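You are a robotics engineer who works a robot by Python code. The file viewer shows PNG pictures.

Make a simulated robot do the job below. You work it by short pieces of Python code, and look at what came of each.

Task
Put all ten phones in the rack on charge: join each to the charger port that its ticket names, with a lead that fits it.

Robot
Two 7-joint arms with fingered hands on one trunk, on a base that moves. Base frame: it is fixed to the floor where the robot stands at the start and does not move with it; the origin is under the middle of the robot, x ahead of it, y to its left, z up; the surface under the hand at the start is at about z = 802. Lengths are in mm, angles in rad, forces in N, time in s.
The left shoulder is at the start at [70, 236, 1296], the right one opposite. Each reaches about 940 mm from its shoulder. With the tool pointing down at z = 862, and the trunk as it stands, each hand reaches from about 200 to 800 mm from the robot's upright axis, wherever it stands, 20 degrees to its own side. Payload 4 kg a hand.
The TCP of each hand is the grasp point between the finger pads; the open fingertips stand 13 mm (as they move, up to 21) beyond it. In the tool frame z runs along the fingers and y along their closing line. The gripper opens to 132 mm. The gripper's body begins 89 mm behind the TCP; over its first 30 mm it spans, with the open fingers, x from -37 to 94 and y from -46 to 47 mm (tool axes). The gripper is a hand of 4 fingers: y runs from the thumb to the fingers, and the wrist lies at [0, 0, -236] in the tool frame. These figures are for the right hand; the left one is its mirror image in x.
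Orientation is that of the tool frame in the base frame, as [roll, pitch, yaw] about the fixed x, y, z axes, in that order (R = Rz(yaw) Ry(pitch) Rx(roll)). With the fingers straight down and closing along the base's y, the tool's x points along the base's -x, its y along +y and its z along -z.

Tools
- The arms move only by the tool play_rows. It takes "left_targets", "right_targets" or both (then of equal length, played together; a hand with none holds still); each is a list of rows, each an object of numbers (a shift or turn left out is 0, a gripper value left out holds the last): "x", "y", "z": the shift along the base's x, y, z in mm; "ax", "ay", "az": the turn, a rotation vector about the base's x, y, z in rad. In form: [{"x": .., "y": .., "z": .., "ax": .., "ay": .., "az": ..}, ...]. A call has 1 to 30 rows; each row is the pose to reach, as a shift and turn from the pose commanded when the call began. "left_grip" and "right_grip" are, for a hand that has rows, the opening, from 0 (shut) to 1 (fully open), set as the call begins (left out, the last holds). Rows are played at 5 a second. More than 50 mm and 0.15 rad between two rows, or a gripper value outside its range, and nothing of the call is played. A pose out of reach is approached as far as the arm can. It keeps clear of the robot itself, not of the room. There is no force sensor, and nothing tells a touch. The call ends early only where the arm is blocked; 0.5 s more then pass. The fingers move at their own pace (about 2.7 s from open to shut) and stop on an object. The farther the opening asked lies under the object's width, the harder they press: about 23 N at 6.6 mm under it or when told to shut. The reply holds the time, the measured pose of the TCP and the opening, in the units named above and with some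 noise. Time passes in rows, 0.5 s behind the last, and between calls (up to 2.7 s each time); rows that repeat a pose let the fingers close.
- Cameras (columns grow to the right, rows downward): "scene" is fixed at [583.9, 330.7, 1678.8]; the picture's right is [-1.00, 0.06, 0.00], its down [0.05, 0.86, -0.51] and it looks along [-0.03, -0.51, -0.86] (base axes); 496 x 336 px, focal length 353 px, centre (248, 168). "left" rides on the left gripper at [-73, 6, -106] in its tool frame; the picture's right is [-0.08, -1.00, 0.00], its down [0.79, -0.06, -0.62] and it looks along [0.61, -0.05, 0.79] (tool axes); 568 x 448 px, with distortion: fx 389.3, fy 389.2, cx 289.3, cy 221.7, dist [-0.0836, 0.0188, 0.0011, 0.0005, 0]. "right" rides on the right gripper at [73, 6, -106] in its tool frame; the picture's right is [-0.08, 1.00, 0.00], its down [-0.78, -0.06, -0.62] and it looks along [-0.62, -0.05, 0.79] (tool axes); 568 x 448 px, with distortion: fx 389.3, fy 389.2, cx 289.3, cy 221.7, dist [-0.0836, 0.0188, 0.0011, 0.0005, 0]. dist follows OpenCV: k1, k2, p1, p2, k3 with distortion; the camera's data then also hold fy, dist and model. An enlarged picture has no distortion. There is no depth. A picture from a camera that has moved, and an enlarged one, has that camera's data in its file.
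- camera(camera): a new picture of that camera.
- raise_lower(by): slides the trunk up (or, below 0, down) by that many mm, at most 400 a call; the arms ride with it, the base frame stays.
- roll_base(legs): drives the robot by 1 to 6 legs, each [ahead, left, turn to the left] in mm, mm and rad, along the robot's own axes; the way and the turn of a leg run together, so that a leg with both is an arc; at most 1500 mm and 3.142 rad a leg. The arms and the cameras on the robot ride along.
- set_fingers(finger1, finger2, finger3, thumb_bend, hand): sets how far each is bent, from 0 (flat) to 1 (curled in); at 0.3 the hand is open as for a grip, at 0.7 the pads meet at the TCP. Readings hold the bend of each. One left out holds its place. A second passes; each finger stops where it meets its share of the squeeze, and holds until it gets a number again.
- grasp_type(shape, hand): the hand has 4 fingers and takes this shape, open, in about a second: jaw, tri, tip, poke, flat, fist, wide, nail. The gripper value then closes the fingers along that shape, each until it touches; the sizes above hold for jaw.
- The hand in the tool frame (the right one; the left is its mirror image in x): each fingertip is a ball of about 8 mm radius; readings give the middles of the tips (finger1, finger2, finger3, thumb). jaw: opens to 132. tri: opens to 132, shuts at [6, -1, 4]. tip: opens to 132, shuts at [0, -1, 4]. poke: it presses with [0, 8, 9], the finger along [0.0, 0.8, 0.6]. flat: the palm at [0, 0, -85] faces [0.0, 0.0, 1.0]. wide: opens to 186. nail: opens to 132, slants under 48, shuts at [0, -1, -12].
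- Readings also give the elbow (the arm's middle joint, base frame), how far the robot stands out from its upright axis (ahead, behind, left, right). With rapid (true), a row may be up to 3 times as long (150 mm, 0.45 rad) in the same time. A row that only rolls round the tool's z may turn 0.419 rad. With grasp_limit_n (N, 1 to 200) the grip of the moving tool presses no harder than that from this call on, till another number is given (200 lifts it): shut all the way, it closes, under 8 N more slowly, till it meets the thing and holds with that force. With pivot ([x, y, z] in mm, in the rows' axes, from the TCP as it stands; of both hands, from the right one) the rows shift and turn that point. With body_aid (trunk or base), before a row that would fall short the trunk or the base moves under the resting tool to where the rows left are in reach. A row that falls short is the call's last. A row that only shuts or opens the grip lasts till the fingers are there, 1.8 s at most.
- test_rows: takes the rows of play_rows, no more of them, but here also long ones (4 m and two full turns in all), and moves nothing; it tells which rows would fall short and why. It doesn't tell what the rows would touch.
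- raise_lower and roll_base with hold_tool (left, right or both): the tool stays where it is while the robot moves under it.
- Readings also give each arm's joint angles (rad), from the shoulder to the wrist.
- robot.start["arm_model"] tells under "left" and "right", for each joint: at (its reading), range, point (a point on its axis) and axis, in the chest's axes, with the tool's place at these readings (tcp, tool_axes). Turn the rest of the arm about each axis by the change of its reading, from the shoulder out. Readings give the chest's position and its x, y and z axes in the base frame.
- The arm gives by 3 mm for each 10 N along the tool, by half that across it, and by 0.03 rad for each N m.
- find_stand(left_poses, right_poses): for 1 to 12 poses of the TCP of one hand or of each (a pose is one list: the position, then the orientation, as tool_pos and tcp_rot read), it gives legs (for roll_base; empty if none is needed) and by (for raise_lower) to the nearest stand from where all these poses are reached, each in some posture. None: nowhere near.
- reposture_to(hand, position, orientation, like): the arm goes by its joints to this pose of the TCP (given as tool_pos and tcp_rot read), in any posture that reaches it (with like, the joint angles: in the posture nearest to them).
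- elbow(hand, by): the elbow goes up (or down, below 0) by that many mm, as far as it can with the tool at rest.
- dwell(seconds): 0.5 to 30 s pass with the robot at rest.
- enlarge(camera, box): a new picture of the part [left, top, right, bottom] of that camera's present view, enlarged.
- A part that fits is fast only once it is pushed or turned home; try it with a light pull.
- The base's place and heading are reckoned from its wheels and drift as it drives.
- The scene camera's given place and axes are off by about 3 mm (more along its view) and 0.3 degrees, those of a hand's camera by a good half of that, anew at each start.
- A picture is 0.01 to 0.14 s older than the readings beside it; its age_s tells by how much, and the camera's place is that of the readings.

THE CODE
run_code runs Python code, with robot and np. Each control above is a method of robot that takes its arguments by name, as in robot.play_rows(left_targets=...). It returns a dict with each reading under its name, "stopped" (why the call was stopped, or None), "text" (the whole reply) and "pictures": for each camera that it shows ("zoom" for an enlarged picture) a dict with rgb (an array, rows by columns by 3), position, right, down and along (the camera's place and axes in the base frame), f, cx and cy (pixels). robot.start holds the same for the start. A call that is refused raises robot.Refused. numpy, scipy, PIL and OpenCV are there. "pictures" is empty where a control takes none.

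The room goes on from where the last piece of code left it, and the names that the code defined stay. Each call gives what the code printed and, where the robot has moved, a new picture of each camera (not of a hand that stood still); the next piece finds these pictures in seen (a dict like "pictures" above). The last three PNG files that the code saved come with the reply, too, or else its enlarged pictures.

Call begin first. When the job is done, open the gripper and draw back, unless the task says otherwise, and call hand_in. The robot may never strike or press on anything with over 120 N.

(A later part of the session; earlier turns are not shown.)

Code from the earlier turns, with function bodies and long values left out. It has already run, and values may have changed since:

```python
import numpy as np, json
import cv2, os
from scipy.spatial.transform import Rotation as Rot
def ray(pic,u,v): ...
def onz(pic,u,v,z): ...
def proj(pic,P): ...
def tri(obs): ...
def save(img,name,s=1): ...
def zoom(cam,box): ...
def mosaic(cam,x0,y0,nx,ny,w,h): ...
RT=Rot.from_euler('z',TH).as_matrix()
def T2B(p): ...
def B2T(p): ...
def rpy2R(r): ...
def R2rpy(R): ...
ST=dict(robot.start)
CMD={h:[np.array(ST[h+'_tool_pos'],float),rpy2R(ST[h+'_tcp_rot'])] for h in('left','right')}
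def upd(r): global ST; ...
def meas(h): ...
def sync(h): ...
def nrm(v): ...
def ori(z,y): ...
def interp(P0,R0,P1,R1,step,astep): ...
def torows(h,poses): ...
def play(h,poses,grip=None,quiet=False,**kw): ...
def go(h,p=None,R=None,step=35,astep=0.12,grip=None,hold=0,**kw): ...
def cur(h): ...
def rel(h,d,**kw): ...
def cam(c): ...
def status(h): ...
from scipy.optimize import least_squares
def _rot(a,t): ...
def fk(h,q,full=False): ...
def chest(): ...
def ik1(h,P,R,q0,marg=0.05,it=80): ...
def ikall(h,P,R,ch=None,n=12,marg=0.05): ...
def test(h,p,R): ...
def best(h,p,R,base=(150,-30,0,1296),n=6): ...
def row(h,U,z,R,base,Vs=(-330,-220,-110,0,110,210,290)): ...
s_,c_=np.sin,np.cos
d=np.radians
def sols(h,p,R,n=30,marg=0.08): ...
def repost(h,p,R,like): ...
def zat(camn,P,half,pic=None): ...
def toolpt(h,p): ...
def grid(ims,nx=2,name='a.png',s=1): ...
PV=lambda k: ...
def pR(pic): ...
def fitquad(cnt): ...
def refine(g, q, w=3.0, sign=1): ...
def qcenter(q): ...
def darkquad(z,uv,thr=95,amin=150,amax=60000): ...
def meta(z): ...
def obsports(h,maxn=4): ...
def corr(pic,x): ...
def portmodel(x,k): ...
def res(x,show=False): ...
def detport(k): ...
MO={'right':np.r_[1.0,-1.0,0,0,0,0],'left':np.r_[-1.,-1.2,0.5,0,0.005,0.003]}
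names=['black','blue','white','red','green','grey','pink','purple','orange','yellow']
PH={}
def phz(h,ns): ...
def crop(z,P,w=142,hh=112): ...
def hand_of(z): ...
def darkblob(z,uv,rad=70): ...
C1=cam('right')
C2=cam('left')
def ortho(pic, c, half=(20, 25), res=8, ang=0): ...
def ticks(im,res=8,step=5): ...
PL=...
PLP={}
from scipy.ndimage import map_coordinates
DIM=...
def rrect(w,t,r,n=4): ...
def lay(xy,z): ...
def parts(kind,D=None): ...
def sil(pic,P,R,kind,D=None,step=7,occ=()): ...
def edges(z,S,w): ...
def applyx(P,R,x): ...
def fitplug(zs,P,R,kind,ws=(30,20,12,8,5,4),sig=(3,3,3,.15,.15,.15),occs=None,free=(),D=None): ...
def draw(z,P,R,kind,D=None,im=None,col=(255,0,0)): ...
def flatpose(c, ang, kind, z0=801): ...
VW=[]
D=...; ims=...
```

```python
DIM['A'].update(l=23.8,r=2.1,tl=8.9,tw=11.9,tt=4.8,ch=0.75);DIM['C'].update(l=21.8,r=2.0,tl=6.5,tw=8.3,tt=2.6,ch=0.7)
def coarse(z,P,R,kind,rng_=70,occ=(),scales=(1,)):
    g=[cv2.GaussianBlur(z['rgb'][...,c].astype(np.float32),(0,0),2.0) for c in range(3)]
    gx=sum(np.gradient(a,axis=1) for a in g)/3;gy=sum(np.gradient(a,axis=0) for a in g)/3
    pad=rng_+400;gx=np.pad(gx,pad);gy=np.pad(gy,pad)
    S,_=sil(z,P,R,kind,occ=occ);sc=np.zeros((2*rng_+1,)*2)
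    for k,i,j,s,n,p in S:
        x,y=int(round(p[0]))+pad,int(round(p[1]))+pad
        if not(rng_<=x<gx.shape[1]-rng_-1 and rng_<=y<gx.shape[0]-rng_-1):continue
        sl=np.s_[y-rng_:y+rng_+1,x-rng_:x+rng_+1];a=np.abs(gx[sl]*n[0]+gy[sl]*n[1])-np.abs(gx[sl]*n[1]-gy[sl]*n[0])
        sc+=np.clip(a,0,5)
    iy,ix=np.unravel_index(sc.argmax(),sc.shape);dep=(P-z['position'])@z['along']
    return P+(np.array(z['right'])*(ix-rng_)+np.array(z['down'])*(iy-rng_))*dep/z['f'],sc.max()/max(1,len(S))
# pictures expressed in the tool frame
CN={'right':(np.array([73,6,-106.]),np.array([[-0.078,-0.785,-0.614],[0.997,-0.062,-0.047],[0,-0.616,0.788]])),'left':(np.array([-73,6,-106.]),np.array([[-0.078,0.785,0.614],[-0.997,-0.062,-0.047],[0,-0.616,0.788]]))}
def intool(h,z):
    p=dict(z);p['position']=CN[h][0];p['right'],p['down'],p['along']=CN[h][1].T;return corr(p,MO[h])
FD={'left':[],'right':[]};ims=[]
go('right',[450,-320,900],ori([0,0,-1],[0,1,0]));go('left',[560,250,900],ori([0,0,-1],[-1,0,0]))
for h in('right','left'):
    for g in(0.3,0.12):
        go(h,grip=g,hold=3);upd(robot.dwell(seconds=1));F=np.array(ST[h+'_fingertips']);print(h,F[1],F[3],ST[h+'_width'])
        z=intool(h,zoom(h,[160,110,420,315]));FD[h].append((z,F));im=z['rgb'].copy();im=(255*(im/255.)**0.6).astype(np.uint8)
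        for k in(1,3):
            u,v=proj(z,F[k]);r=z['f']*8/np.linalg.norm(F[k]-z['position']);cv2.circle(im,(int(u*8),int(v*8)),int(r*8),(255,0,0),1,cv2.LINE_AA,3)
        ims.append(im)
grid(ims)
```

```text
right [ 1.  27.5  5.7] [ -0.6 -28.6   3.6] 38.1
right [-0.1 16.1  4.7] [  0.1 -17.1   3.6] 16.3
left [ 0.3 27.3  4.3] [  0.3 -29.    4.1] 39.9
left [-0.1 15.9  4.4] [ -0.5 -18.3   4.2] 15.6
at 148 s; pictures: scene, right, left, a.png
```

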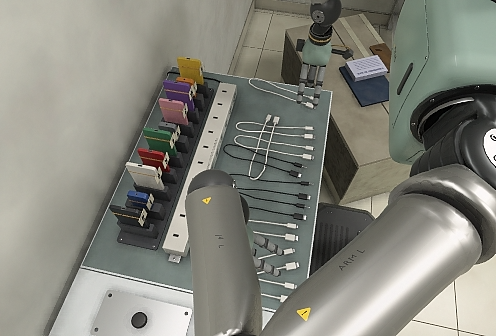

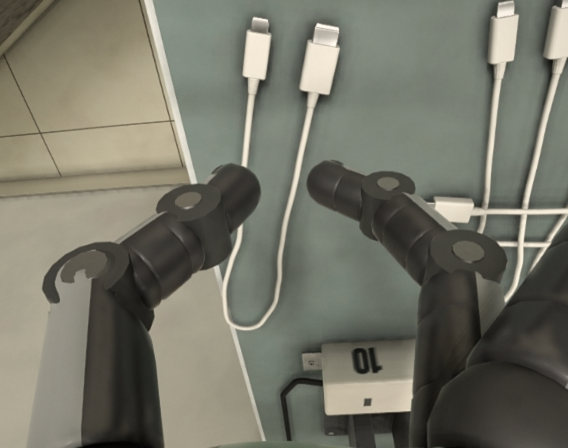

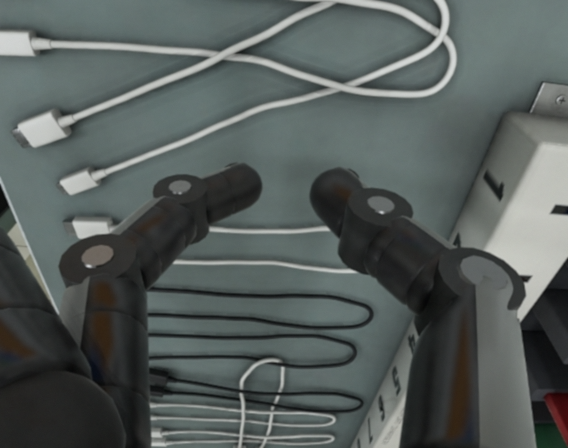

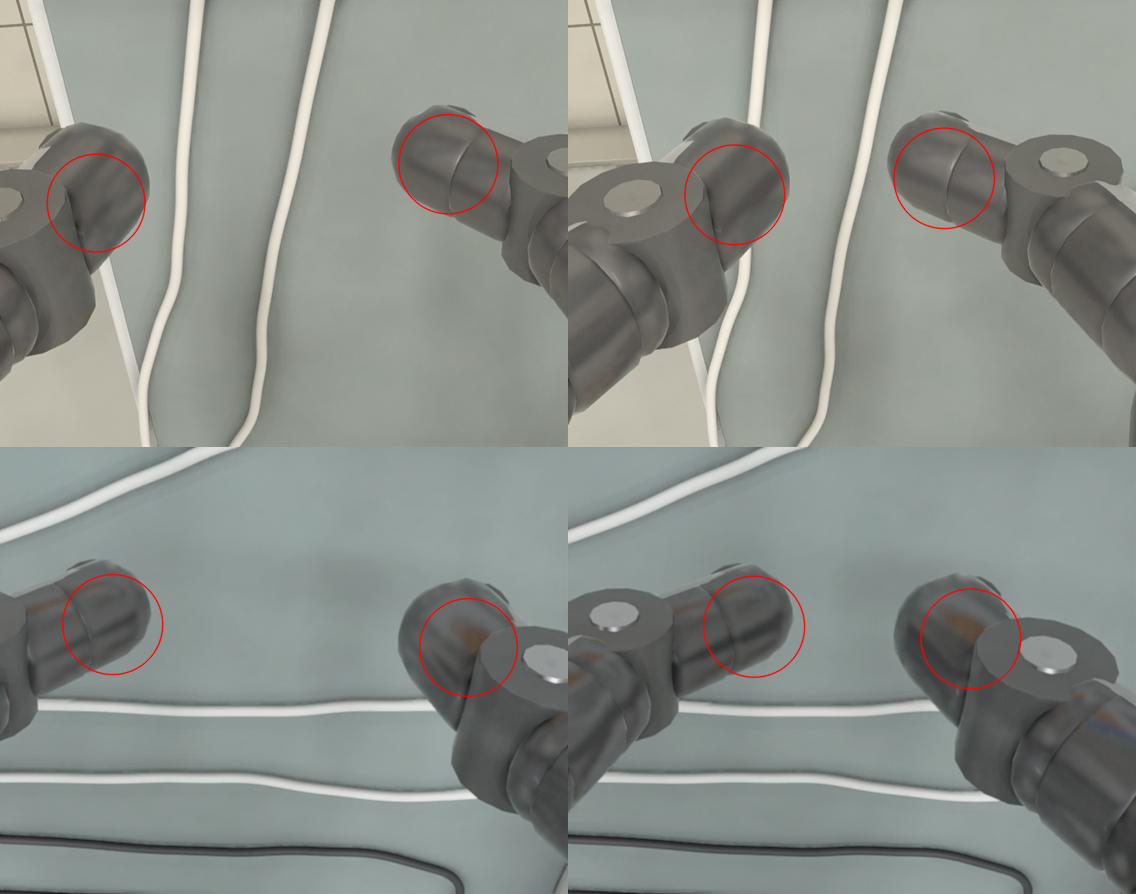

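```python
MT={'right':np.r_[2.0,1.2,0,0,0,0],'left':np.r_[1.5,0.4,0,0,0,0]}
def cmdpic(h,z):
    p=dict(z);P,R=CMD[h];p['position']=P+R@CN[h][0];p['right'],p['down'],p['along']=(R@CN[h][1]).T;return corr(p,MT[h])
BASEPIC={k:meta(robot.start['pictures'][k]) for k in('left','right')}
def zc(h,P,half=64): return cmdpic(h,zat(h,P,half,dict(cmdpic(h,BASEPIC[h]),rgb=np.zeros((448,568,1)))))
def balls(h,z):
    F=np.array(ST[h+'_fingertips']);P,R=CMD[h];o=[]
    for k,r in((1,8.3),(3,9.8)):
        X=P+R@F[k];u,v=proj(z,X);o.append((u,v,z['f']*r/((X-z['position'])@z['along'])))
    return o
def findflat(h,kind,P,R,half=64,rng_=70,tight=True):
    z=zc(h,P+R@[0,0,-9],half);oc=balls(h,z)
    P1,sc=coarse(z,P,R,kind,rng_,oc)
    P1,R1,q,_=fitplug([z],P1,R,kind,ws=(14,9,6,4),sig=(3,3,3,.01 if tight else .1,.15,.01 if tight else .1),occs=[oc])
    return P1,R1,q,z
def totool(h,P,R): return CMD[h][1].T@(P-CMD[h][0]),CMD[h][1].T@R
def fromtool(h,p,r): return CMD[h][0]+CMD[h][1]@p,CMD[h][1]@r
def pickori(h,R,th):
    a=RT.T@R[:,2];a[2]=0;a=nrm(a);z=a*np.sin(th)+np.array([0,0,-np.cos(th)]);x=a*np.cos(th)+np.array([0,0,np.sin(th)])
    if h=='left':x=-x
    return ori(z,np.cross(z,x))
def pickpos(P,R,Rt,back,up,kind):
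    c=P-R[:,2]*back;c[2]+=-DIM[kind]['t']/2+up
    return B2T(c-Rt@[0,-0.6,4.2])
h='right';kind='A'
P,R=flatpose(PLP['1A']+[1.5,0,0],np.radians(180-13.7),'A');Rt=pickori(h,R,np.radians(12))
go(h,pickpos(P,R,Rt,12,32,kind),Rt,grip=0.15,hold=2)
ims=[]
for up in(20,13,11,10,9,8,7):
    P,R,q,z=findflat(h,kind,P,R);print('tool',totool(h,P,R)[0],'T',B2T(P),round(q,2),cur(h),ST[h+'_fingertips'][1],ST[h+'_fingertips'][3]);ims.append(draw(z,P,R,kind))
    if up==20:Pz=P[2]
    if up==13:break
    Rt=pickori(h,R,np.radians(12));go(h,pickpos(P,R,Rt,12,up,kind),Rt,step=8,hold=1)
grid(ims)
```

```text
tool [ 3.489  1.452 34.35 ] T [ 427.091 -298.675  804.234] 0.82 [ 437.002 -302.585  837.108] [0.0, 18.4, 4.6] [-0.5, -19.0, 4.9]
tool [ 9.327 -0.182 21.379] T [ 426.521 -298.099  805.336] 0.83 [ 439.715 -301.268  824.309] [0.0, 18.4, 4.6] [-0.5, -19.0, 4.9]
at 150 s; pictures: scene, right, a.png
```

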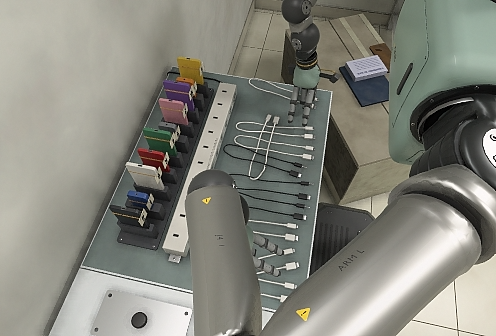

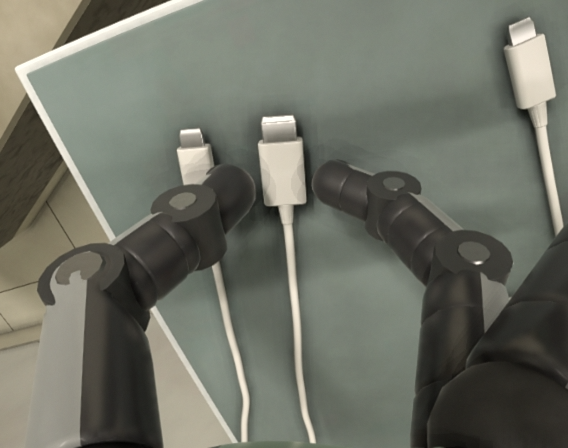

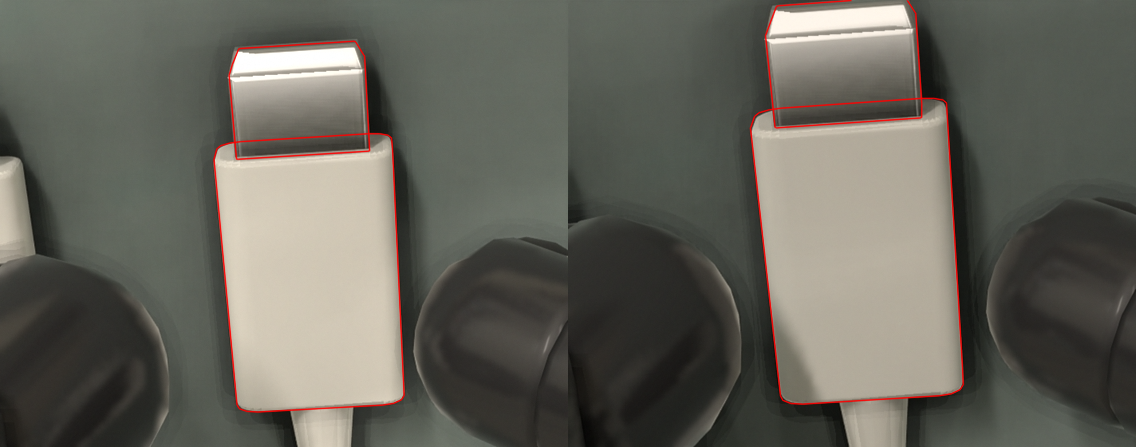

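```python
P=(P+T2B([427.091,-298.675,804.234]))/2;P0=P.copy();R0_=R.copy();ims=[]
for up in(13,11,10,9,8,7):
    go(h,pickpos(P0,R0_,Rt,12,up,kind),Rt,step=6,hold=2)
    P,R,q,z=findflat(h,kind,P,R,half=76,rng_=30);print(up,'tool',totool(h,P,R)[0],'T',B2T(P),round(q,2),cur(h),B2T(meas(h)[0]),ST[h+'_fingertips'][1],ST[h+'_fingertips'][3]);ims.append(draw(z,P,R,kind))
grid([ims[0],ims[-1]])
```

```text
13 tool [ 9.655 -0.034 16.215] T [ 426.997 -297.873  803.992] 0.86 [ 439.424 -301.     817.846] [ 439.058 -302.362  818.1  ] [0.0, 18.4, 4.6] [-0.5, -19.0, 4.9]
11 tool [ 9.604 -0.415 15.436] T [ 427.108 -298.294  802.743] 0.86 [ 439.424 -301.     815.846] [ 439.331 -302.598  816.4  ] [0.0, 18.4, 4.6] [-0.4, -18.9, 2.3]
10 tool [ 9.945 -0.319 14.862] T [ 426.923 -298.149  802.376] 0.75 [ 439.424 -301.     814.846] [ 439.331 -302.598  816.2  ] [0.0, 18.4, 4.6] [-0.4, -18.9, 2.3]
9 tool [10.022 -0.144 14.649] T [ 426.937 -297.972  801.6  ] 0.75 [ 439.424 -301.     813.846] [ 439.261 -302.721  816.1  ] [0.0, 18.4, 4.6] [-0.4, -18.9, 2.3]
8 tool [ 9.756 -0.406 14.903] T [ 427.073 -298.276  800.296] 0.85 [ 439.424 -301.     812.846] [ 439.401 -302.475  816.1  ] [-0.4, 16.9, 5.3] [-0.4, -18.9, 2.3]
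7 tool [ 9.023 -0.657 15.802] T [ 427.525 -298.651  798.265] 0.64 [ 439.424 -301.     811.846] [ 439.374 -302.378  815.9  ] [-0.4, 16.9, 5.3] [-0.4, -18.9, 2.3]
at 155 s; pictures: scene, right, a.png
```

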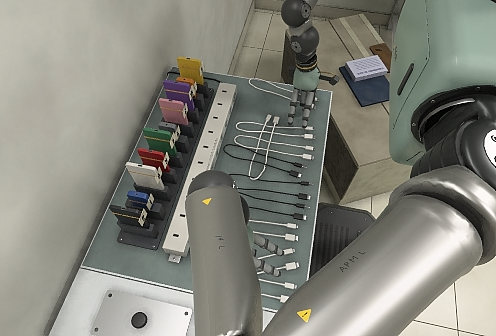

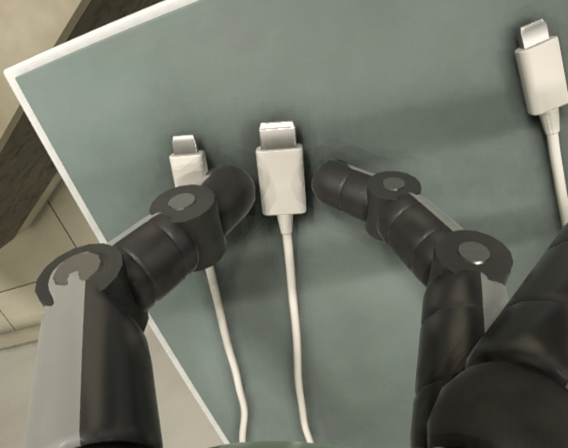

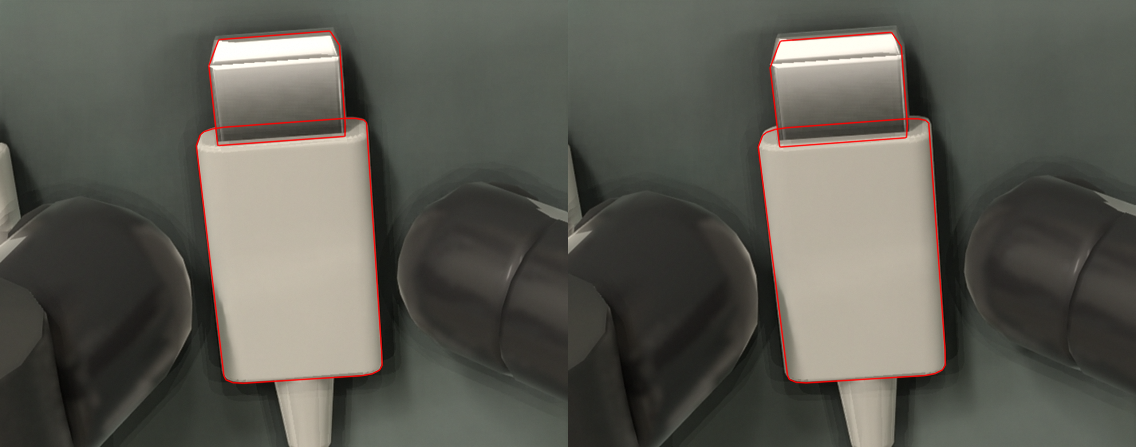

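```python
c=cur(h);c[2]=815.5;go(h,c,step=5)
def spheres(h,w=20):
    a=w/2+8;k=0.45*(w-13)/2
    S=[(0,a,4.7,9),(0,a+21,-14,10.5),(0,48+k,-45,11),(0,42,-68,10),(0,35,-90,11),(0,-a-1,3.5,10.5),(0,-a-13,-21,11.5),(0,-45-k,-50,12),(0,-35,-70,11),(0,-25,-90,12),
       (0,0,-120,46),(73,6,-106,26),(45,6,-120,16),(0,0,-175,40),(0,0,-236,55)]
    for x in(23,-23):S+=[(x,101,-11,9),(x,85,-35,10.5),(x,65,-62,10.5),(x,48,-80,10),(x,30,-95,11)]
    S=np.array(S,float)
    if h=='left':S[:,0]*=-1
    return S
def wsph(h,P,R,w=20):
    S=spheres(h,w);return (P+S[:,:3]@R.T)@RT,S[:,3]
BOX={'table':([376,-385,700],[935,900,802]),'charger':([672,-303,802],[733,248,843]),'wall':([945,-900,0],[1100,900,2000]),'rack':([750,-295,802],[875,245,850]),'stuff':([400,370,802],[930,900,850])}
for n in names:
    w=24 if n in('blue','grey','orange') else 38;t=8 if w==24 else 5;p=PH[n]
    BOX[n]=([812-w,p[1]-t,802],[812+w,p[1]+t,p[2]]);BOX['t_'+n]=([812-w-3,p[1]-17,p[2]-45],[812-w,p[1]+17,p[2]-8])
def clear(h,P,R,w=20,other=True,skip=(),boxskip=()):
    X,r=wsph(h,P,R,w);keep=[i for i in range(len(r)) if i not in skip];X=X[keep];r=r[keep];b=(1e9,'',0)
    for n,(lo,hi) in BOX.items():
        if n in boxskip:continue
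        dd=np.linalg.norm(np.maximum(np.maximum(np.array(lo)-X,X-np.array(hi)),0),axis=1)-r
        if dd.min()<b[0]:b=(round(dd.min(),1),n,keep[int(dd.argmin())])
    if other:
        o='left' if h=='right' else 'right';Y,s=wsph(o,*CMD[o],ST[o+'_width'])
        dd=np.linalg.norm(X[:,None]-Y[None],axis=2)-r[:,None]-s[None]
        if dd.min()<b[0]:b=(round(dd.min(),1),'hand',keep[int(dd.min(1).argmin())])
    return b
def campose(h,target,az,el,dist,roll=0,uv=(0,0)):
    # camera at azimuth az (from +U, towards +V), elevation el as seen from the target; roll 0: camera is on the lower side of the hand
    e=np.array([np.cos(el)*np.cos(az),np.cos(el)*np.sin(az),np.sin(el)]);al=-e
    dn=nrm(np.array([0,0,1.])-al*al[2]);rt=np.cross(dn,al)
    Rc=np.stack([rt,dn,al],1)@Rot.from_euler('z',roll).as_matrix()@Rot.from_rotvec([uv[1],-uv[0],0]).as_matrix()
    Rn=CN[h][1];U_,_,Vt=np.linalg.svd(Rn);Rt=RT@Rc@(U_@Vt).T
    return T2B(np.array(target)+e*dist)-Rt@CN[h][0],Rt
def ikcur(h,P,R,marg=0.06,q0=None):
    c,C=chest();return ik1(h,C.T@(P-c),C.T@R,ST[h+'_joint angles'] if q0 is None else q0,marg)
tg=[438,-301,808]
for az in(120,135,150,60,45):
  for el in(12,22):
    for roll in(0,60,-60,120,-120,180):
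        P_,R_=campose('left',tg,d(az),d(el),300,d(roll));q,ok=ikcur('left',P_,R_);cl=clear('left',P_,R_,60)
        if ok and cl[0]>10:print(az,el,roll,B2T(P_),q,cl)
```

```text
120 12 0 [ 353.703 -154.28   836.209] [ 1.183 -0.163 -2.399  2.164 -0.266 -1.32   0.419] (np.float64(23.0), 'table', 5)
120 22 0 [ 357.437 -160.748  865.164] [ 1.123 -0.269 -2.039  2.135 -1.406 -1.056  1.277] (np.float64(51.2), 'table', 5)
120 22 -60 [ 352.244 -165.254  868.395] [ 0.889  0.472 -1.991  2.145 -0.183 -0.421  0.498] (np.float64(24.8), 'table', 5)
120 22 -120 [ 353.357 -167.894  875.431] [ 0.402  0.603 -1.782  1.84   0.14   0.341  0.889] (np.float64(22.0), 'table', 14)
135 12 0 [ 318.601 -181.097  836.209] [ 0.67  -0.104 -2.067  2.004 -0.927 -1.653  0.715] (np.float64(32.3), 'table', 5)
135 12 -60 [ 314.341 -186.382  839.618] [ 0.491  0.463 -2.075  2.046  0.44  -0.464 -0.069] (np.float64(37.7), 'table', 6)
135 12 -120 [ 315.204 -187.75   847.041] [ 0.153  0.447 -1.844  1.59   0.538  0.518  0.722] (np.float64(44.9), 'table', 10)
135 22 -60 [ 320.033 -192.075  868.395] [ 0.637  0.407 -2.044  2.17   0.22  -0.729  0.249] (np.float64(48.0), 'table', 5)
135 22 -120 [ 321.791 -194.337  875.431] [ 0.233  0.503 -1.898  1.828  0.518  0.209  0.762] (np.float64(63.9), 'table', 10)
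150 12 0 [ 291.636 -216.085  836.209] [ 0.304 -0.202 -1.893  1.744 -1.19  -1.932  0.901] (np.float64(59.1), 'table', 5)
150 12 -60 [ 288.889 -222.293  839.618] [ 0.273  0.252 -2.159  1.909  0.929 -0.549 -0.293] (np.float64(69.0), 'table', 5)
150 12 -120 [ 290.077 -223.391  847.041] [-0.038  0.257 -1.88   1.42   0.866  0.481  0.68 ] (np.float64(87.6), 'hand', 20)
150 22 0 [ 298.105 -219.82   865.164] [ 0.118 -0.154 -1.614  1.839 -1.119 -1.947  0.503] (np.float64(71.9), 'table', 5)
150 22 -60 [ 295.861 -226.318  868.395] [ 0.625  0.04  -2.398  2.041  1.043 -0.956  0.028] (np.float64(51.4), 'hand', 20)
150 22 -120 [ 298.144 -228.049  875.431] [ 0.037  0.31  -1.952  1.68   0.862  0.175  0.654] (np.float64(64.4), 'hand', 0)
60 12 0 [ 522.915 -154.636  836.209] [ 1.309  0.214 -2.012  1.65  -0.559  0.163 -0.787] (np.float64(13.8), 'table', 15)
60 22 0 [ 519.18  -161.105  865.164] [ 1.412  0.123 -1.971  1.732 -0.725  0.043 -0.617] (np.float64(48.3), 'table', 15)
60 22 -60 [ 512.682 -158.861  868.395] [ 1.331 -0.214 -2.104  0.952 -1.028  1.023 -0.223] (np.float64(23.1), 'table', 5)
45 12 0 [ 557.903 -181.601  836.209] [ 1.354 -0.008 -2.044  1.297 -0.671  0.5   -1.016] (np.float64(12.1), 'charger', 11)
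45 22 0 [ 552.622 -186.883  865.164] [ 1.45  -0.047 -1.997  1.431 -0.79   0.332 -0.896] (np.float64(48.3), 'table', 15)
at 155 s; pictures: scene
```

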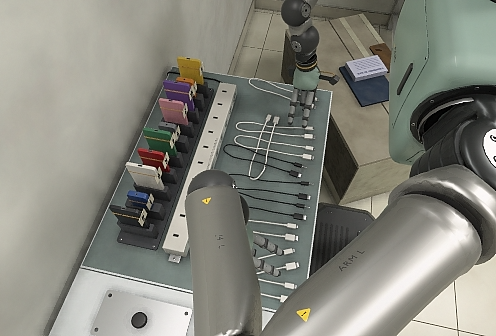

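```python
def safe(h,p,R,minc=8,w=None,**kw):
    P1=T2B(p);ps=interp(*CMD[h],P1,R,15,0.06);w=w or ST[h+'_width'];c0=clear(h,*CMD[h],w)[0]
    cl=min((clear(h,a,b,w) for a,b in ps),key=lambda x:x[0])
    if cl[0]<min(minc,c0-1):raise RuntimeError(f'clearance {cl}')
    t=test(h,p,R)
    if not t.startswith('every'):raise RuntimeError(t)
    return go(h,p,R,**kw)
P_,R_=campose('left',tg,d(45),d(22),300)
safe('left',B2T(P_)+[0,150,50],R_,grip=0.6);safe('left',B2T(P_),R_,hold=1)
z=zat('left',T2B(tg),48);save((255*(z['rgb']/255.)**0.7).astype(np.uint8),'a.png',2)
```

```text
at 160 s; pictures: scene, left, a.png
```

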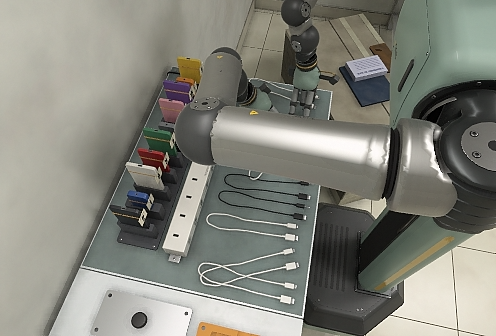

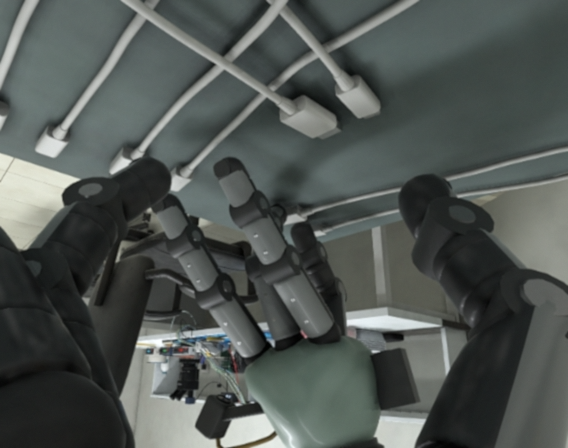

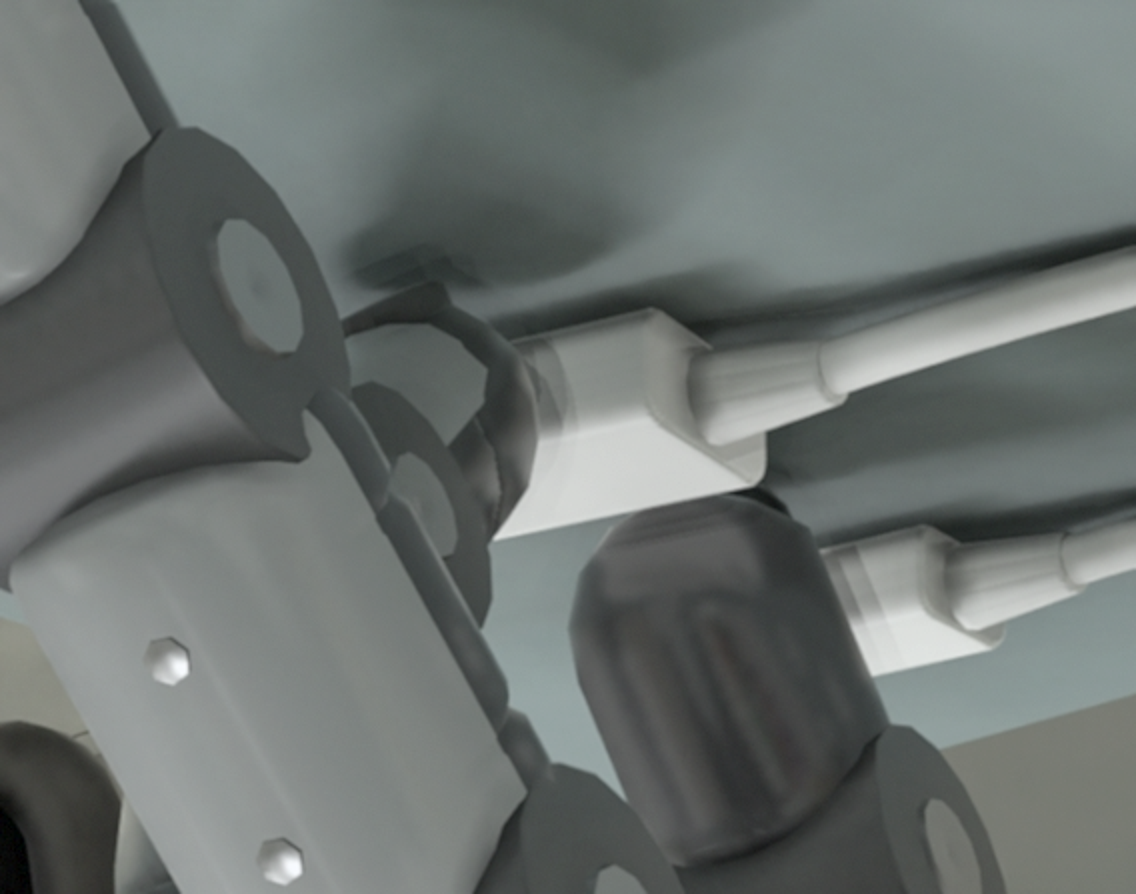

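```python
def fing(h):F=ST[h+'_fingertips'];return f"f{F[1]} t{F[3]} s{F[2]} w{ST[h+'_width']} b{ST[h+'_bend']}"
def gam(z,g=0.7):return (255*(z['rgb']/255.)**g).astype(np.uint8)
go(h,grip=0.07,hold=4,grasp_limit_n=15);print(fing(h))
ims=[gam(zat('left',T2B(tg),48))]
P,R,q,z=findflat(h,kind,P0,R0_,half=76,rng_=40,tight=False);print(*totool(h,P,R),q);ims.append(draw(z,P,R,kind));pt,rt=totool(h,P,R)
rel(h,[0,0,25],step=6,hold=1);print(fing(h))
ims.append(gam(zat('left',T2B(np.array(tg)+[0,0,20]),48)))
P,R,q,z=findflat(h,kind,*fromtool(h,pt-[0,0,4],rt),half=76,rng_=40,tight=False);print(*totool(h,P,R),q);ims.append(draw(z,P,R,kind));pt,rt=totool(h,P,R)
grid(ims)
```

```text
f[-0.2, 8.9, 3.1] t[0.0, -13.8, 2.1] s[-23.4, 93.6, -5.3] w12.7 b[0.13, 0.71, 0.12, 0.66]
[ 9.982 -1.494 13.982] [[ 0.007  0.101  0.995]
 [-1.     0.024  0.005]
 [-0.024 -0.995  0.101]] 0.85
f[-0.4, 12.7, 4.5] t[0.0, -13.9, 3.7] s[-22.5, 102.9, -12.2] w8.7 b[0.01, 0.67, 0.0, 0.68]
[ 8.442 -0.569  7.715] [[-0.007  0.103  0.995]
 [-1.    -0.005 -0.006]
 [ 0.005 -0.995  0.103]] 0.34444444444444444
at 164 s; pictures: scene, right, a.png
```

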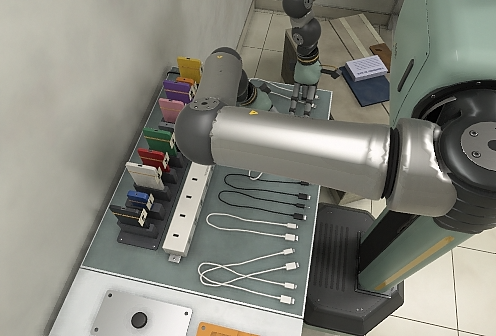

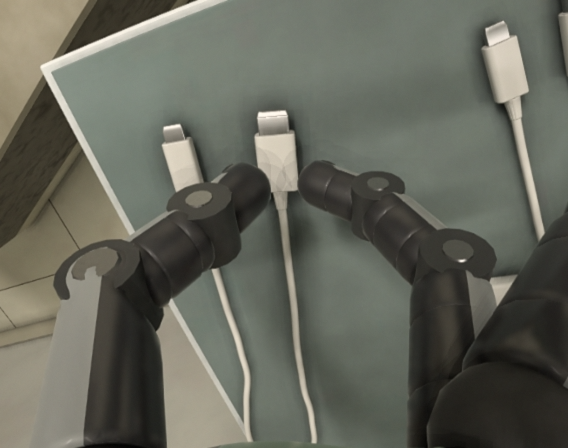

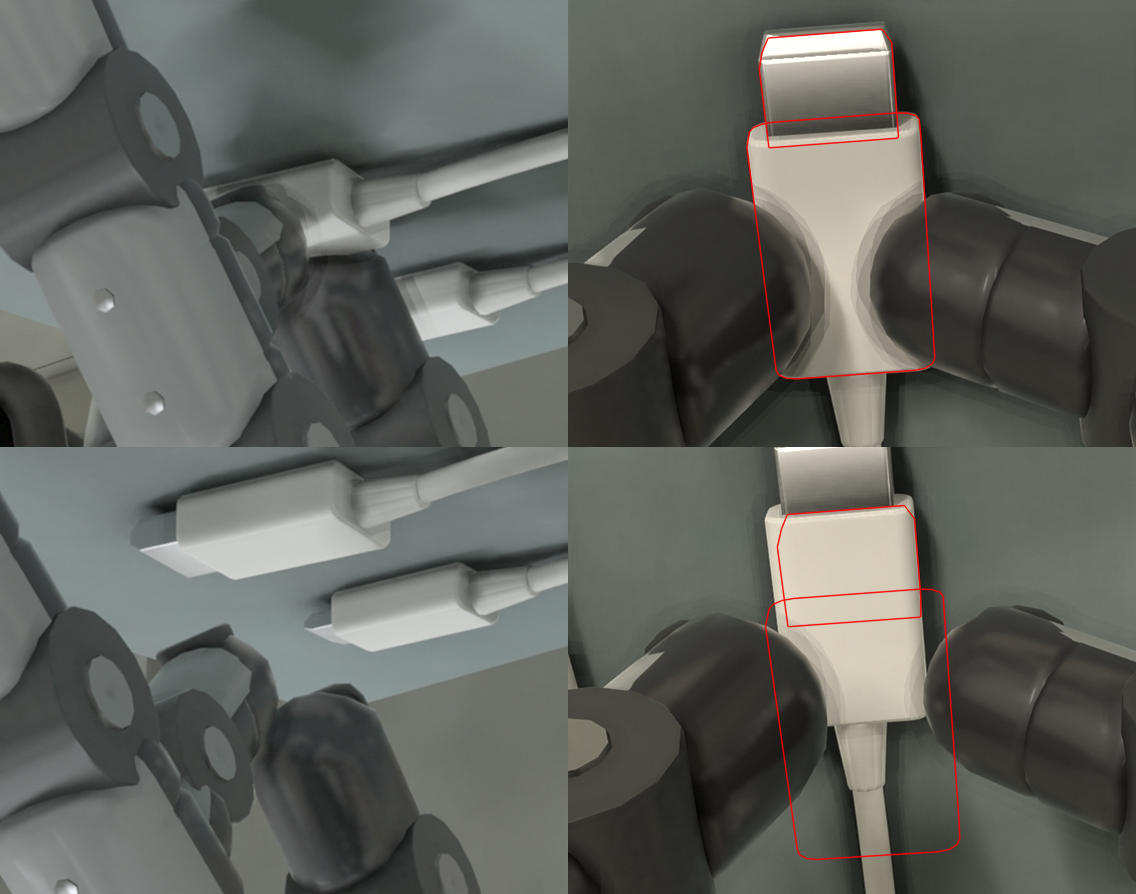

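```python
rel('right',[0,0,40],grip=0.2)
print(B2T(chest()[0]))
Vs=(-330,-280,-220,-160,-100,0,100,200,300)
for base in[(183,-16,0,1296),(183,-16,0,1380),(183,-16,0,1450),(183,-50,-0.35,1380)]:
    print(base)
    for y in(-1,1):
        print('left pick y',y,row('left',430,803,ori([0,0,-1],[0,y,0]),base,Vs))
        print('right pick y',y,row('right',430,803,ori([0,0,-1],[0,y,0]),base,Vs))
    for al in(0,20,35):
        R=ori([0,s_(d(al)),-c_(d(al))],[-1,0,0])
        print('ins',al,row('right',711,865,R,base,(-270,-160,-55,50,110)),' | ',row('right',812,985,R,base,(-270,-160,-55,50,110)))
```

```text
[ 187.958  -18.864 1322.   ]
(183, -16, 0, 1296)
left pick y -1   -    -  0.10 0.10 0.20 0.30 0.20 0.10 0.10
right pick y -1 0.10 0.10 0.10 0.10 0.20 0.30 0.10 0.10   - 
left pick y 1   -    -  0.10 0.10 0.20 0.30 0.20 0.10 0.10
right pick y 1 0.10 0.10 0.10 0.10 0.20 0.30 0.10 0.10   - 
ins 0 0.40 0.40 0.40 0.30 0.10  |  0.30 0.30 0.30 0.02   - 
ins 20 0.40 0.40 0.40 0.40 0.40  |  0.40 0.40 0.40 0.40 0.30
ins 35 0.40 0.40 0.40 0.40 0.40  |  0.40 0.40 0.40 0.40 0.40
(183, -16, 0, 1380)
left pick y -1   -    -  0.10 0.30 0.30 0.30 0.40 0.30 0.40
right pick y -1 0.40 0.30 0.30 0.40 0.40 0.30 0.20 0.10   - 
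left pick y 1   -    -  0.10 0.30 0.20 0.30 0.40 0.30 0.40
right pick y 1 0.40 0.30 0.30 0.40 0.40 0.30 0.30 0.10   - 
ins 0 0.40 0.40 0.40 0.20 0.02  |  0.30 0.30 0.30 0.02   - 
ins 20 0.40 0.40 0.40 0.40 0.40  |  0.40 0.40 0.40 0.40 0.20
ins 35 0.40 0.40 0.40 0.40 0.40  |  0.40 0.40 0.40 0.40 0.40
(183, -16, 0, 1450)
left pick y -1   -    -  0.10 0.30 0.40 0.40 0.40 0.40 0.40
right pick y -1 0.40 0.40 0.40 0.40 0.40 0.40 0.30 0.10   - 
left pick y 1   -    -  0.10 0.30 0.40 0.40 0.40 0.40 0.40
right pick y 1 0.40 0.40 0.40 0.40 0.40 0.40 0.30 0.10   - 
ins 0 0.40 0.40 0.40 0.20 0.02  |  0.40 0.40 0.30 0.02   - 
ins 20 0.40 0.40 0.40 0.40 0.30  |  0.40 0.40 0.40 0.30 0.10
ins 35 0.40 0.40 0.40 0.40 0.40  |  0.40 0.40 0.40 0.40 0.40
(183, -50, -0.35, 1380)
left pick y -1 0.10 0.20 0.30 0.30 0.30 0.30 0.20 0.20 0.30
right pick y -1 0.40 0.40 0.40 0.40 0.30 0.30 0.10   -    - 
left pick y 1 0.10 0.20 0.30 0.30 0.30 0.30 0.20 0.20 0.30
right pick y 1 0.40 0.40 0.40 0.40 0.30 0.30 0.10   -    - 
ins 0 0.40 0.20   -    -    -   |  0.10   -    -    -    - 
ins 20 0.40 0.40 0.20   -    -   |  0.30 0.10   -    -    - 
ins 35 0.40 0.40 0.30 0.02   -   |  0.30 0.30 0.10   -    -
at 164 s; pictures: scene, right
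```

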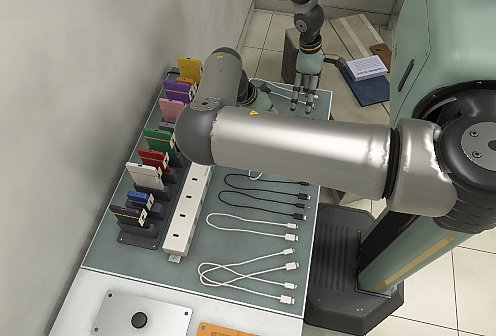

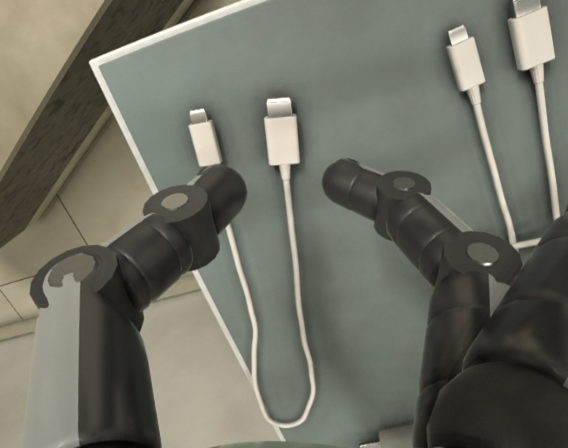

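```python
safe('left',[560,120,960],ori([0,-0.4,-1],[-1,0,0]))
r=upd(robot.raise_lower(by=70,hold_tool='both'));print(r['stopped'],r['chest position']);status('left');status('right')
P,R=P0.copy(),R0_.copy()
P,R,q,z=findflat('right','A',P,R);print(B2T(P),q)
c=B2T(P-R[:,2]*12)
Rt=ori([0,np.sin(d(20)),-np.cos(d(20))],[0,1,0])
off=RT.T@Rt@[0,-28,3.6]
go('right',np.r_[c[:2],835]-off,Rt,grip=0.3,hold=3);print(fing('right'))
go('right',np.r_[c[:2],817.5]-off,step=6,hold=1);status('right');i1=cam('right')
rel('right',[0,26,0],step=6,hold=1);i2=cam('right')
rel('right',[0,0,40],step=12)
grid([i1,i2])
```

```text
None [175.9, -65.2, 1389.1]
left T [558.454 120.114 960.1  ] cmd [560. 120. 960.] z [ 0.002 -0.376 -0.927] y [-1.    -0.001 -0.002] w 77.9 q [1.503, 0.956, -2.009, 2.211, -0.822, -0.168, -0.461] elb [ 472.478  486.85  1359.1  ]
right T [ 438.853 -300.862  879.5  ] cmd [ 439.424 -301.     880.5  ] z [-0.202  0.052 -0.978] y [0.242 0.97  0.002] w 25.2 q [1.372, 1.091, -2.152, 2.203, -1.04, -0.302, 1.257] elb [ 429.665 -548.804 1332.7  ]
[ 427.627 -301.378  805.365] 0.8090909090909091
f[0.6, 28.3, 5.5] t[-0.5, -29.5, 3.9] s[-22.5, 102.9, -12.2] w38.9 b[0.01, 0.58, 0.0, 0.58]
right T [ 438.565 -280.612  833.2  ] cmd [ 439.273 -279.192  830.459] z [ 0.001  0.336 -0.942] y [-0.001  0.942  0.336] w 39.0 q [1.11, 1.293, -2.143, 2.128, -0.478, -0.29, 0.506] elb [ 353.558 -578.273 1321.2  ]
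at 175 s; pictures: scene, right, left, a.png
```

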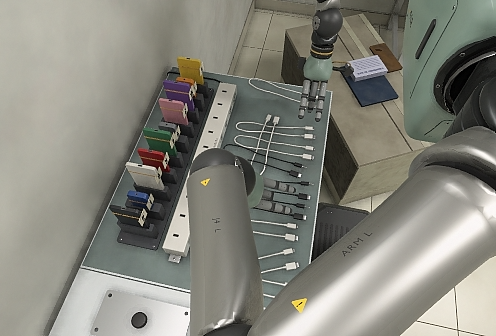

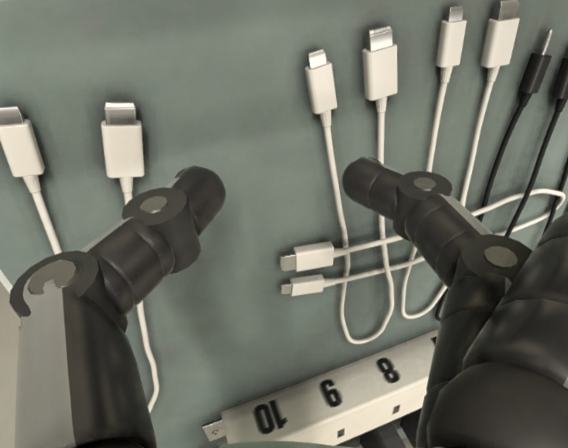

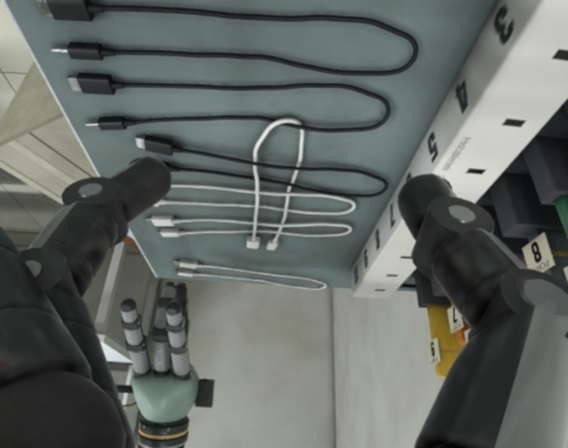

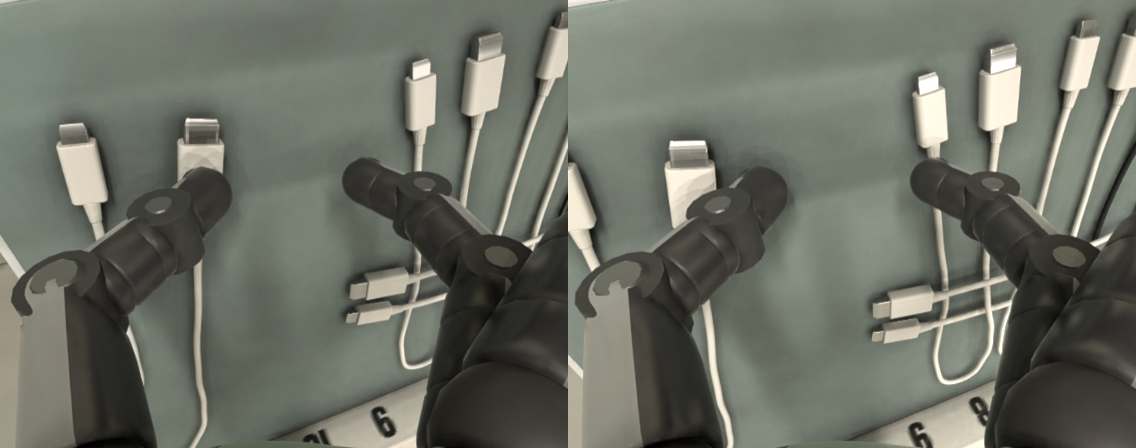

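```python
go('right',[560,-180,960],ori([0,0.1,-1],[-1,0,0]))
P_,R_=campose('left',[560,-180,990],d(90),d(0),330);safe('left',B2T(P_),R_,hold=1)
ims=[]
for sh,g in(('poke',None),('tip',1),('nail',0.2),('nail',0.08)):
    upd(robot.grasp_type(shape=sh,hand='right'))
    if g is not None:go('right',grip=g,hold=10)
    print(sh,ST['right_fingertips'],ST['right_bend'])
    ims.append(gam(zat('left',toolpt('right',[0,10,-45] if sh!='nail' else [0,0,-20]),140 if sh!='nail' else 70)))
grid(ims)
```

```text
poke [[22.7, 10.0, -31.9], [0.1, 9.5, -30.0], [-23.2, 10.5, -31.5], [-0.3, 5.4, 2.5]] [0.81, 0.79, 0.81, 0.34]
tip [[23.4, 98.9, -8.9], [0.5, 75.1, 5.5], [-22.5, 102.9, -12.4], [0.0, -75.9, 3.4]] [0.04, 0.3, 0.01, 0.29]
nail [[22.8, 101.7, -12.0], [-0.7, 20.7, -10.7], [-23.1, 100.8, -9.5], [-0.1, -22.8, -12.5]] [0.02, 0.67, 0.02, 0.5]
nail [[22.5, 100.2, -12.2], [0.5, 13.0, -10.5], [-23.7, 102.3, -11.1], [0.7, -15.3, -11.5]] [0.02, 0.72, 0.01, 0.57]
at 197 s; pictures: scene, right, left, a.png
```

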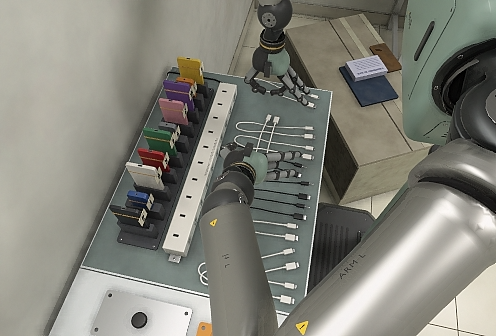

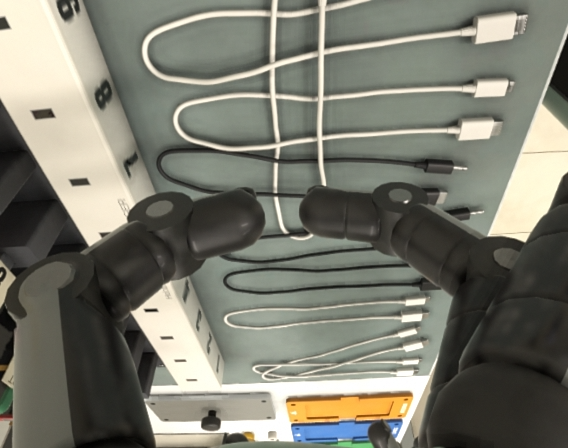

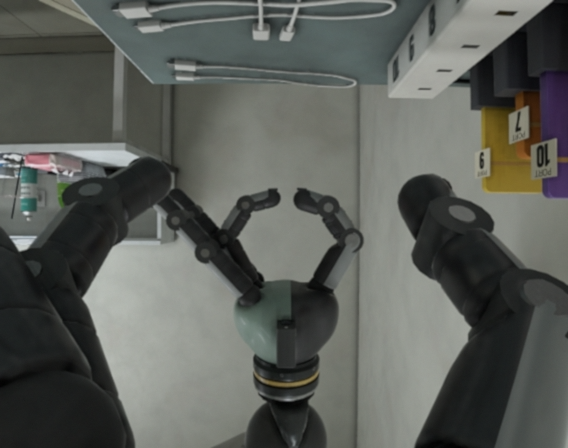

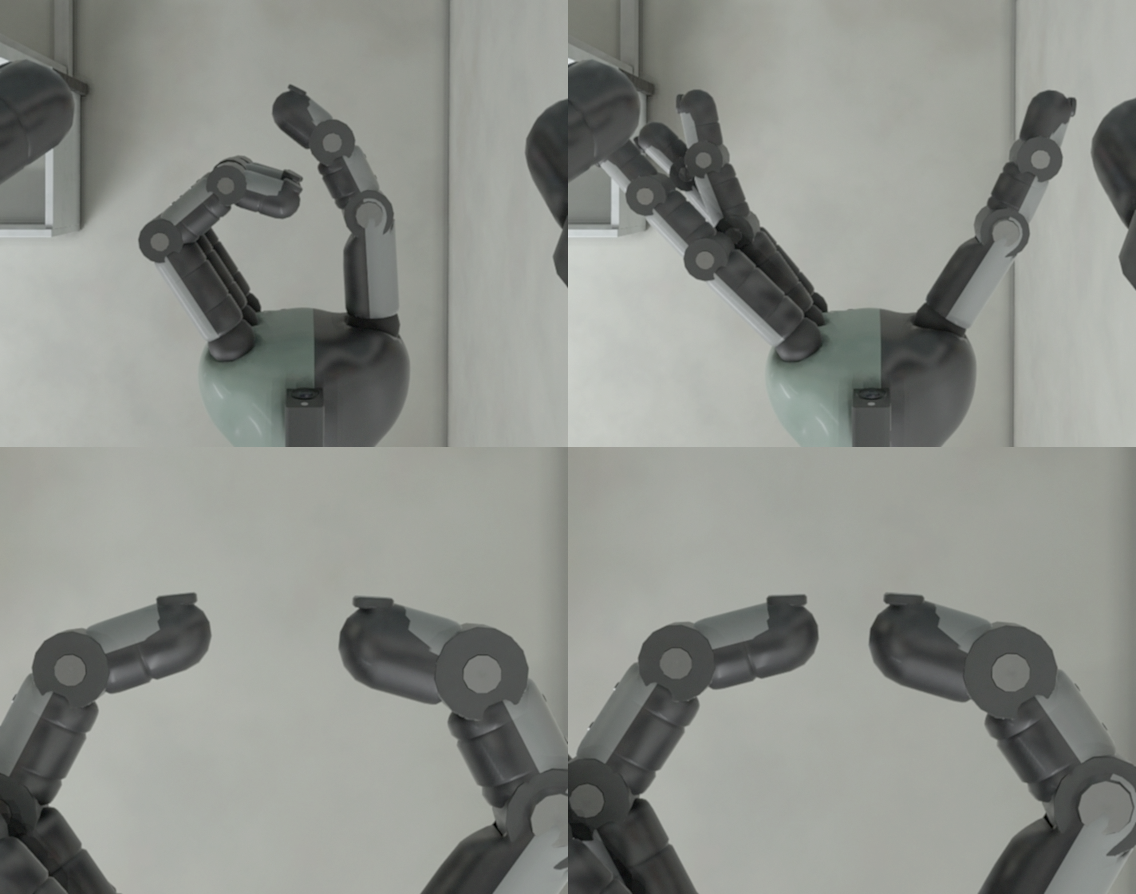

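```python
safe('left',[560,150,980],ori([0,-0.4,-1],[-1,0,0]))
ZT=801.5
PF={}
def mk(n,c,angdeg): PF[n]=flatpose(c,d(angdeg),n[-1],ZT)
for n,a in{'1C':166,'1A':166,'2C':-99,'2A':-93,'3C':184,'3A':185,'4C':180,'4A':180,'5B':174,'5A':177,'6A':180,'7B':180,'7A':180,'8C':182,'8A':182,'9C':204,'9A':203,'10C':179,'10A':179}.items():mk(n,PLP[n]+[1.5,0,0],a)
def info(n):
    P,R=PF[n];a=RT.T@R[:,2];return f"{n} c={B2T(P-R[:,2]*DIM[n[-1]]['l']/2)} ang={np.degrees(np.arctan2(a[1],a[0]))%360:.1f}"
def refind(h,n,half=64,rng_=80,dangs=(0,)):
    kind=n[-1];P,R=PF[n];z=zc(h,P+R@[0,0,-9],half);oc=balls(h,z);bs=None
    for da in dangs:
        Rr=Rot.from_euler('z',d(da)).as_matrix()@R;Pp=P+(Rr-R)@[0,0,11]
        P1,sc=coarse(z,Pp,Rr,kind,rng_,oc)
        if bs is None or sc>bs[0]:bs=(sc,P1,Rr)
    _,P1,R1=bs;o=z['position'];P1=o+(P1-o)*(P[2]-o[2])/(P1[2]-o[2])
    P1,R1,q,_=fitplug([z],P1,R1,kind,ws=(14,9,6,4),sig=(3,.5,3,.005,.15,.005),occs=[oc])
    PF[n]=(P1,R1);print(info(n),'q %.2f'%q);im=draw(z,P1,R1,kind);cv2.putText(im,n,(5,30),0,0.9,(255,255,0),2);return im
upd(robot.grasp_type(shape='tip',hand='right'))
Rp=ori([0,-np.sin(d(8)),-np.cos(d(8))],[0,1,0])
safe('right',[470,-300,900],ori([0,0,-1],[-0.5,1,0]));safe('right',[440,-318,865],ori([-0.2,0,-1],[0,1,0]),hold=1)
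grid([refind('right',n,dangs=(-10,0,10)) for n in('1C','1A')],2,s=0.6)
```

```text
1C c=[ 428.662 -340.997  804.839] ang=171.2 q 0.91
1A c=[ 438.948 -302.479  805.684] ang=166.5 q 0.83
at 203 s; pictures: scene, right, left, a.png
```

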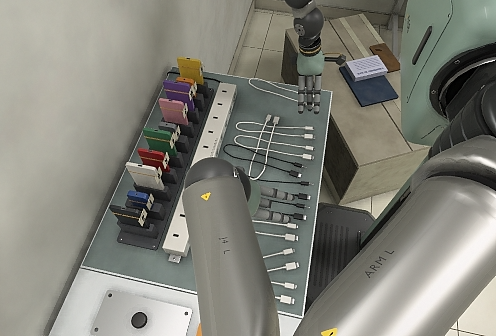

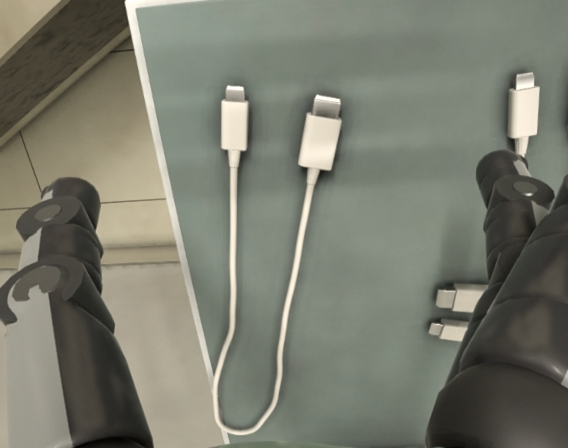

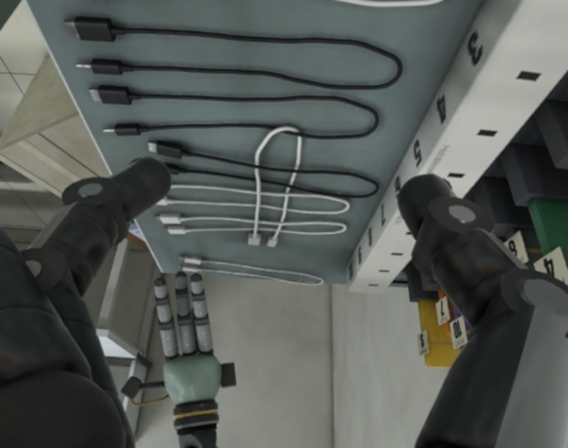

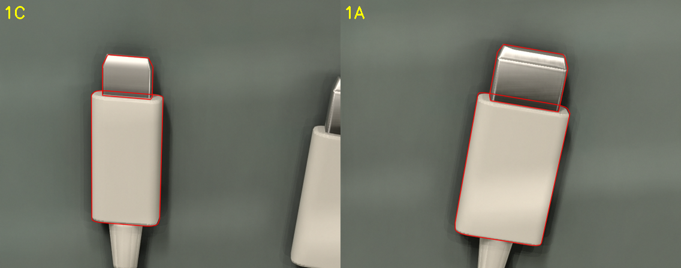

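```python
def push(h,start,end,yaw_y,tilt=9,zb=8.8):
    y=nrm([yaw_y[0],yaw_y[1],0]);Rp=ori(-y*np.sin(d(tilt))+np.array([0,0,-np.cos(d(tilt))]),y)
    off=RT.T@Rp@[0,74.5,5]
    go(h,np.r_[start,ZT+45]-off,Rp,grip=1,hold=1)
    go(h,np.r_[start,ZT+zb]-off,step=10,hold=1);a=B2T(meas(h)[0])-cur(h)
    go(h,np.r_[end,ZT+zb]-off,step=6,hold=1);b=B2T(meas(h)[0])-cur(h);print('push err',a,b)
    rel(h,np.r_[-nrm(np.array(end)-start)*2,45],step=12)
push('right',[442,-323],[442,-292],[0,1])
mk('1A',[440,-275],175)
go('right',[440,-290,865],ori([-0.2,0,-1],[0,1,0]),hold=1)
grid([refind('right',n,dangs=(-20,-10,0,10,20)) for n in('1C','1A')],2,s=0.6)
```

```text
push err [-0.721 -0.857 -0.593] [-0.809 -0.66   0.007]
1C c=[ 428.02  -341.548  804.713] ang=171.3 q 0.88
1A c=[ 447.535 -275.786  805.622] ang=153.8 q 0.89
at 209 s; pictures: scene, right, a.png
```

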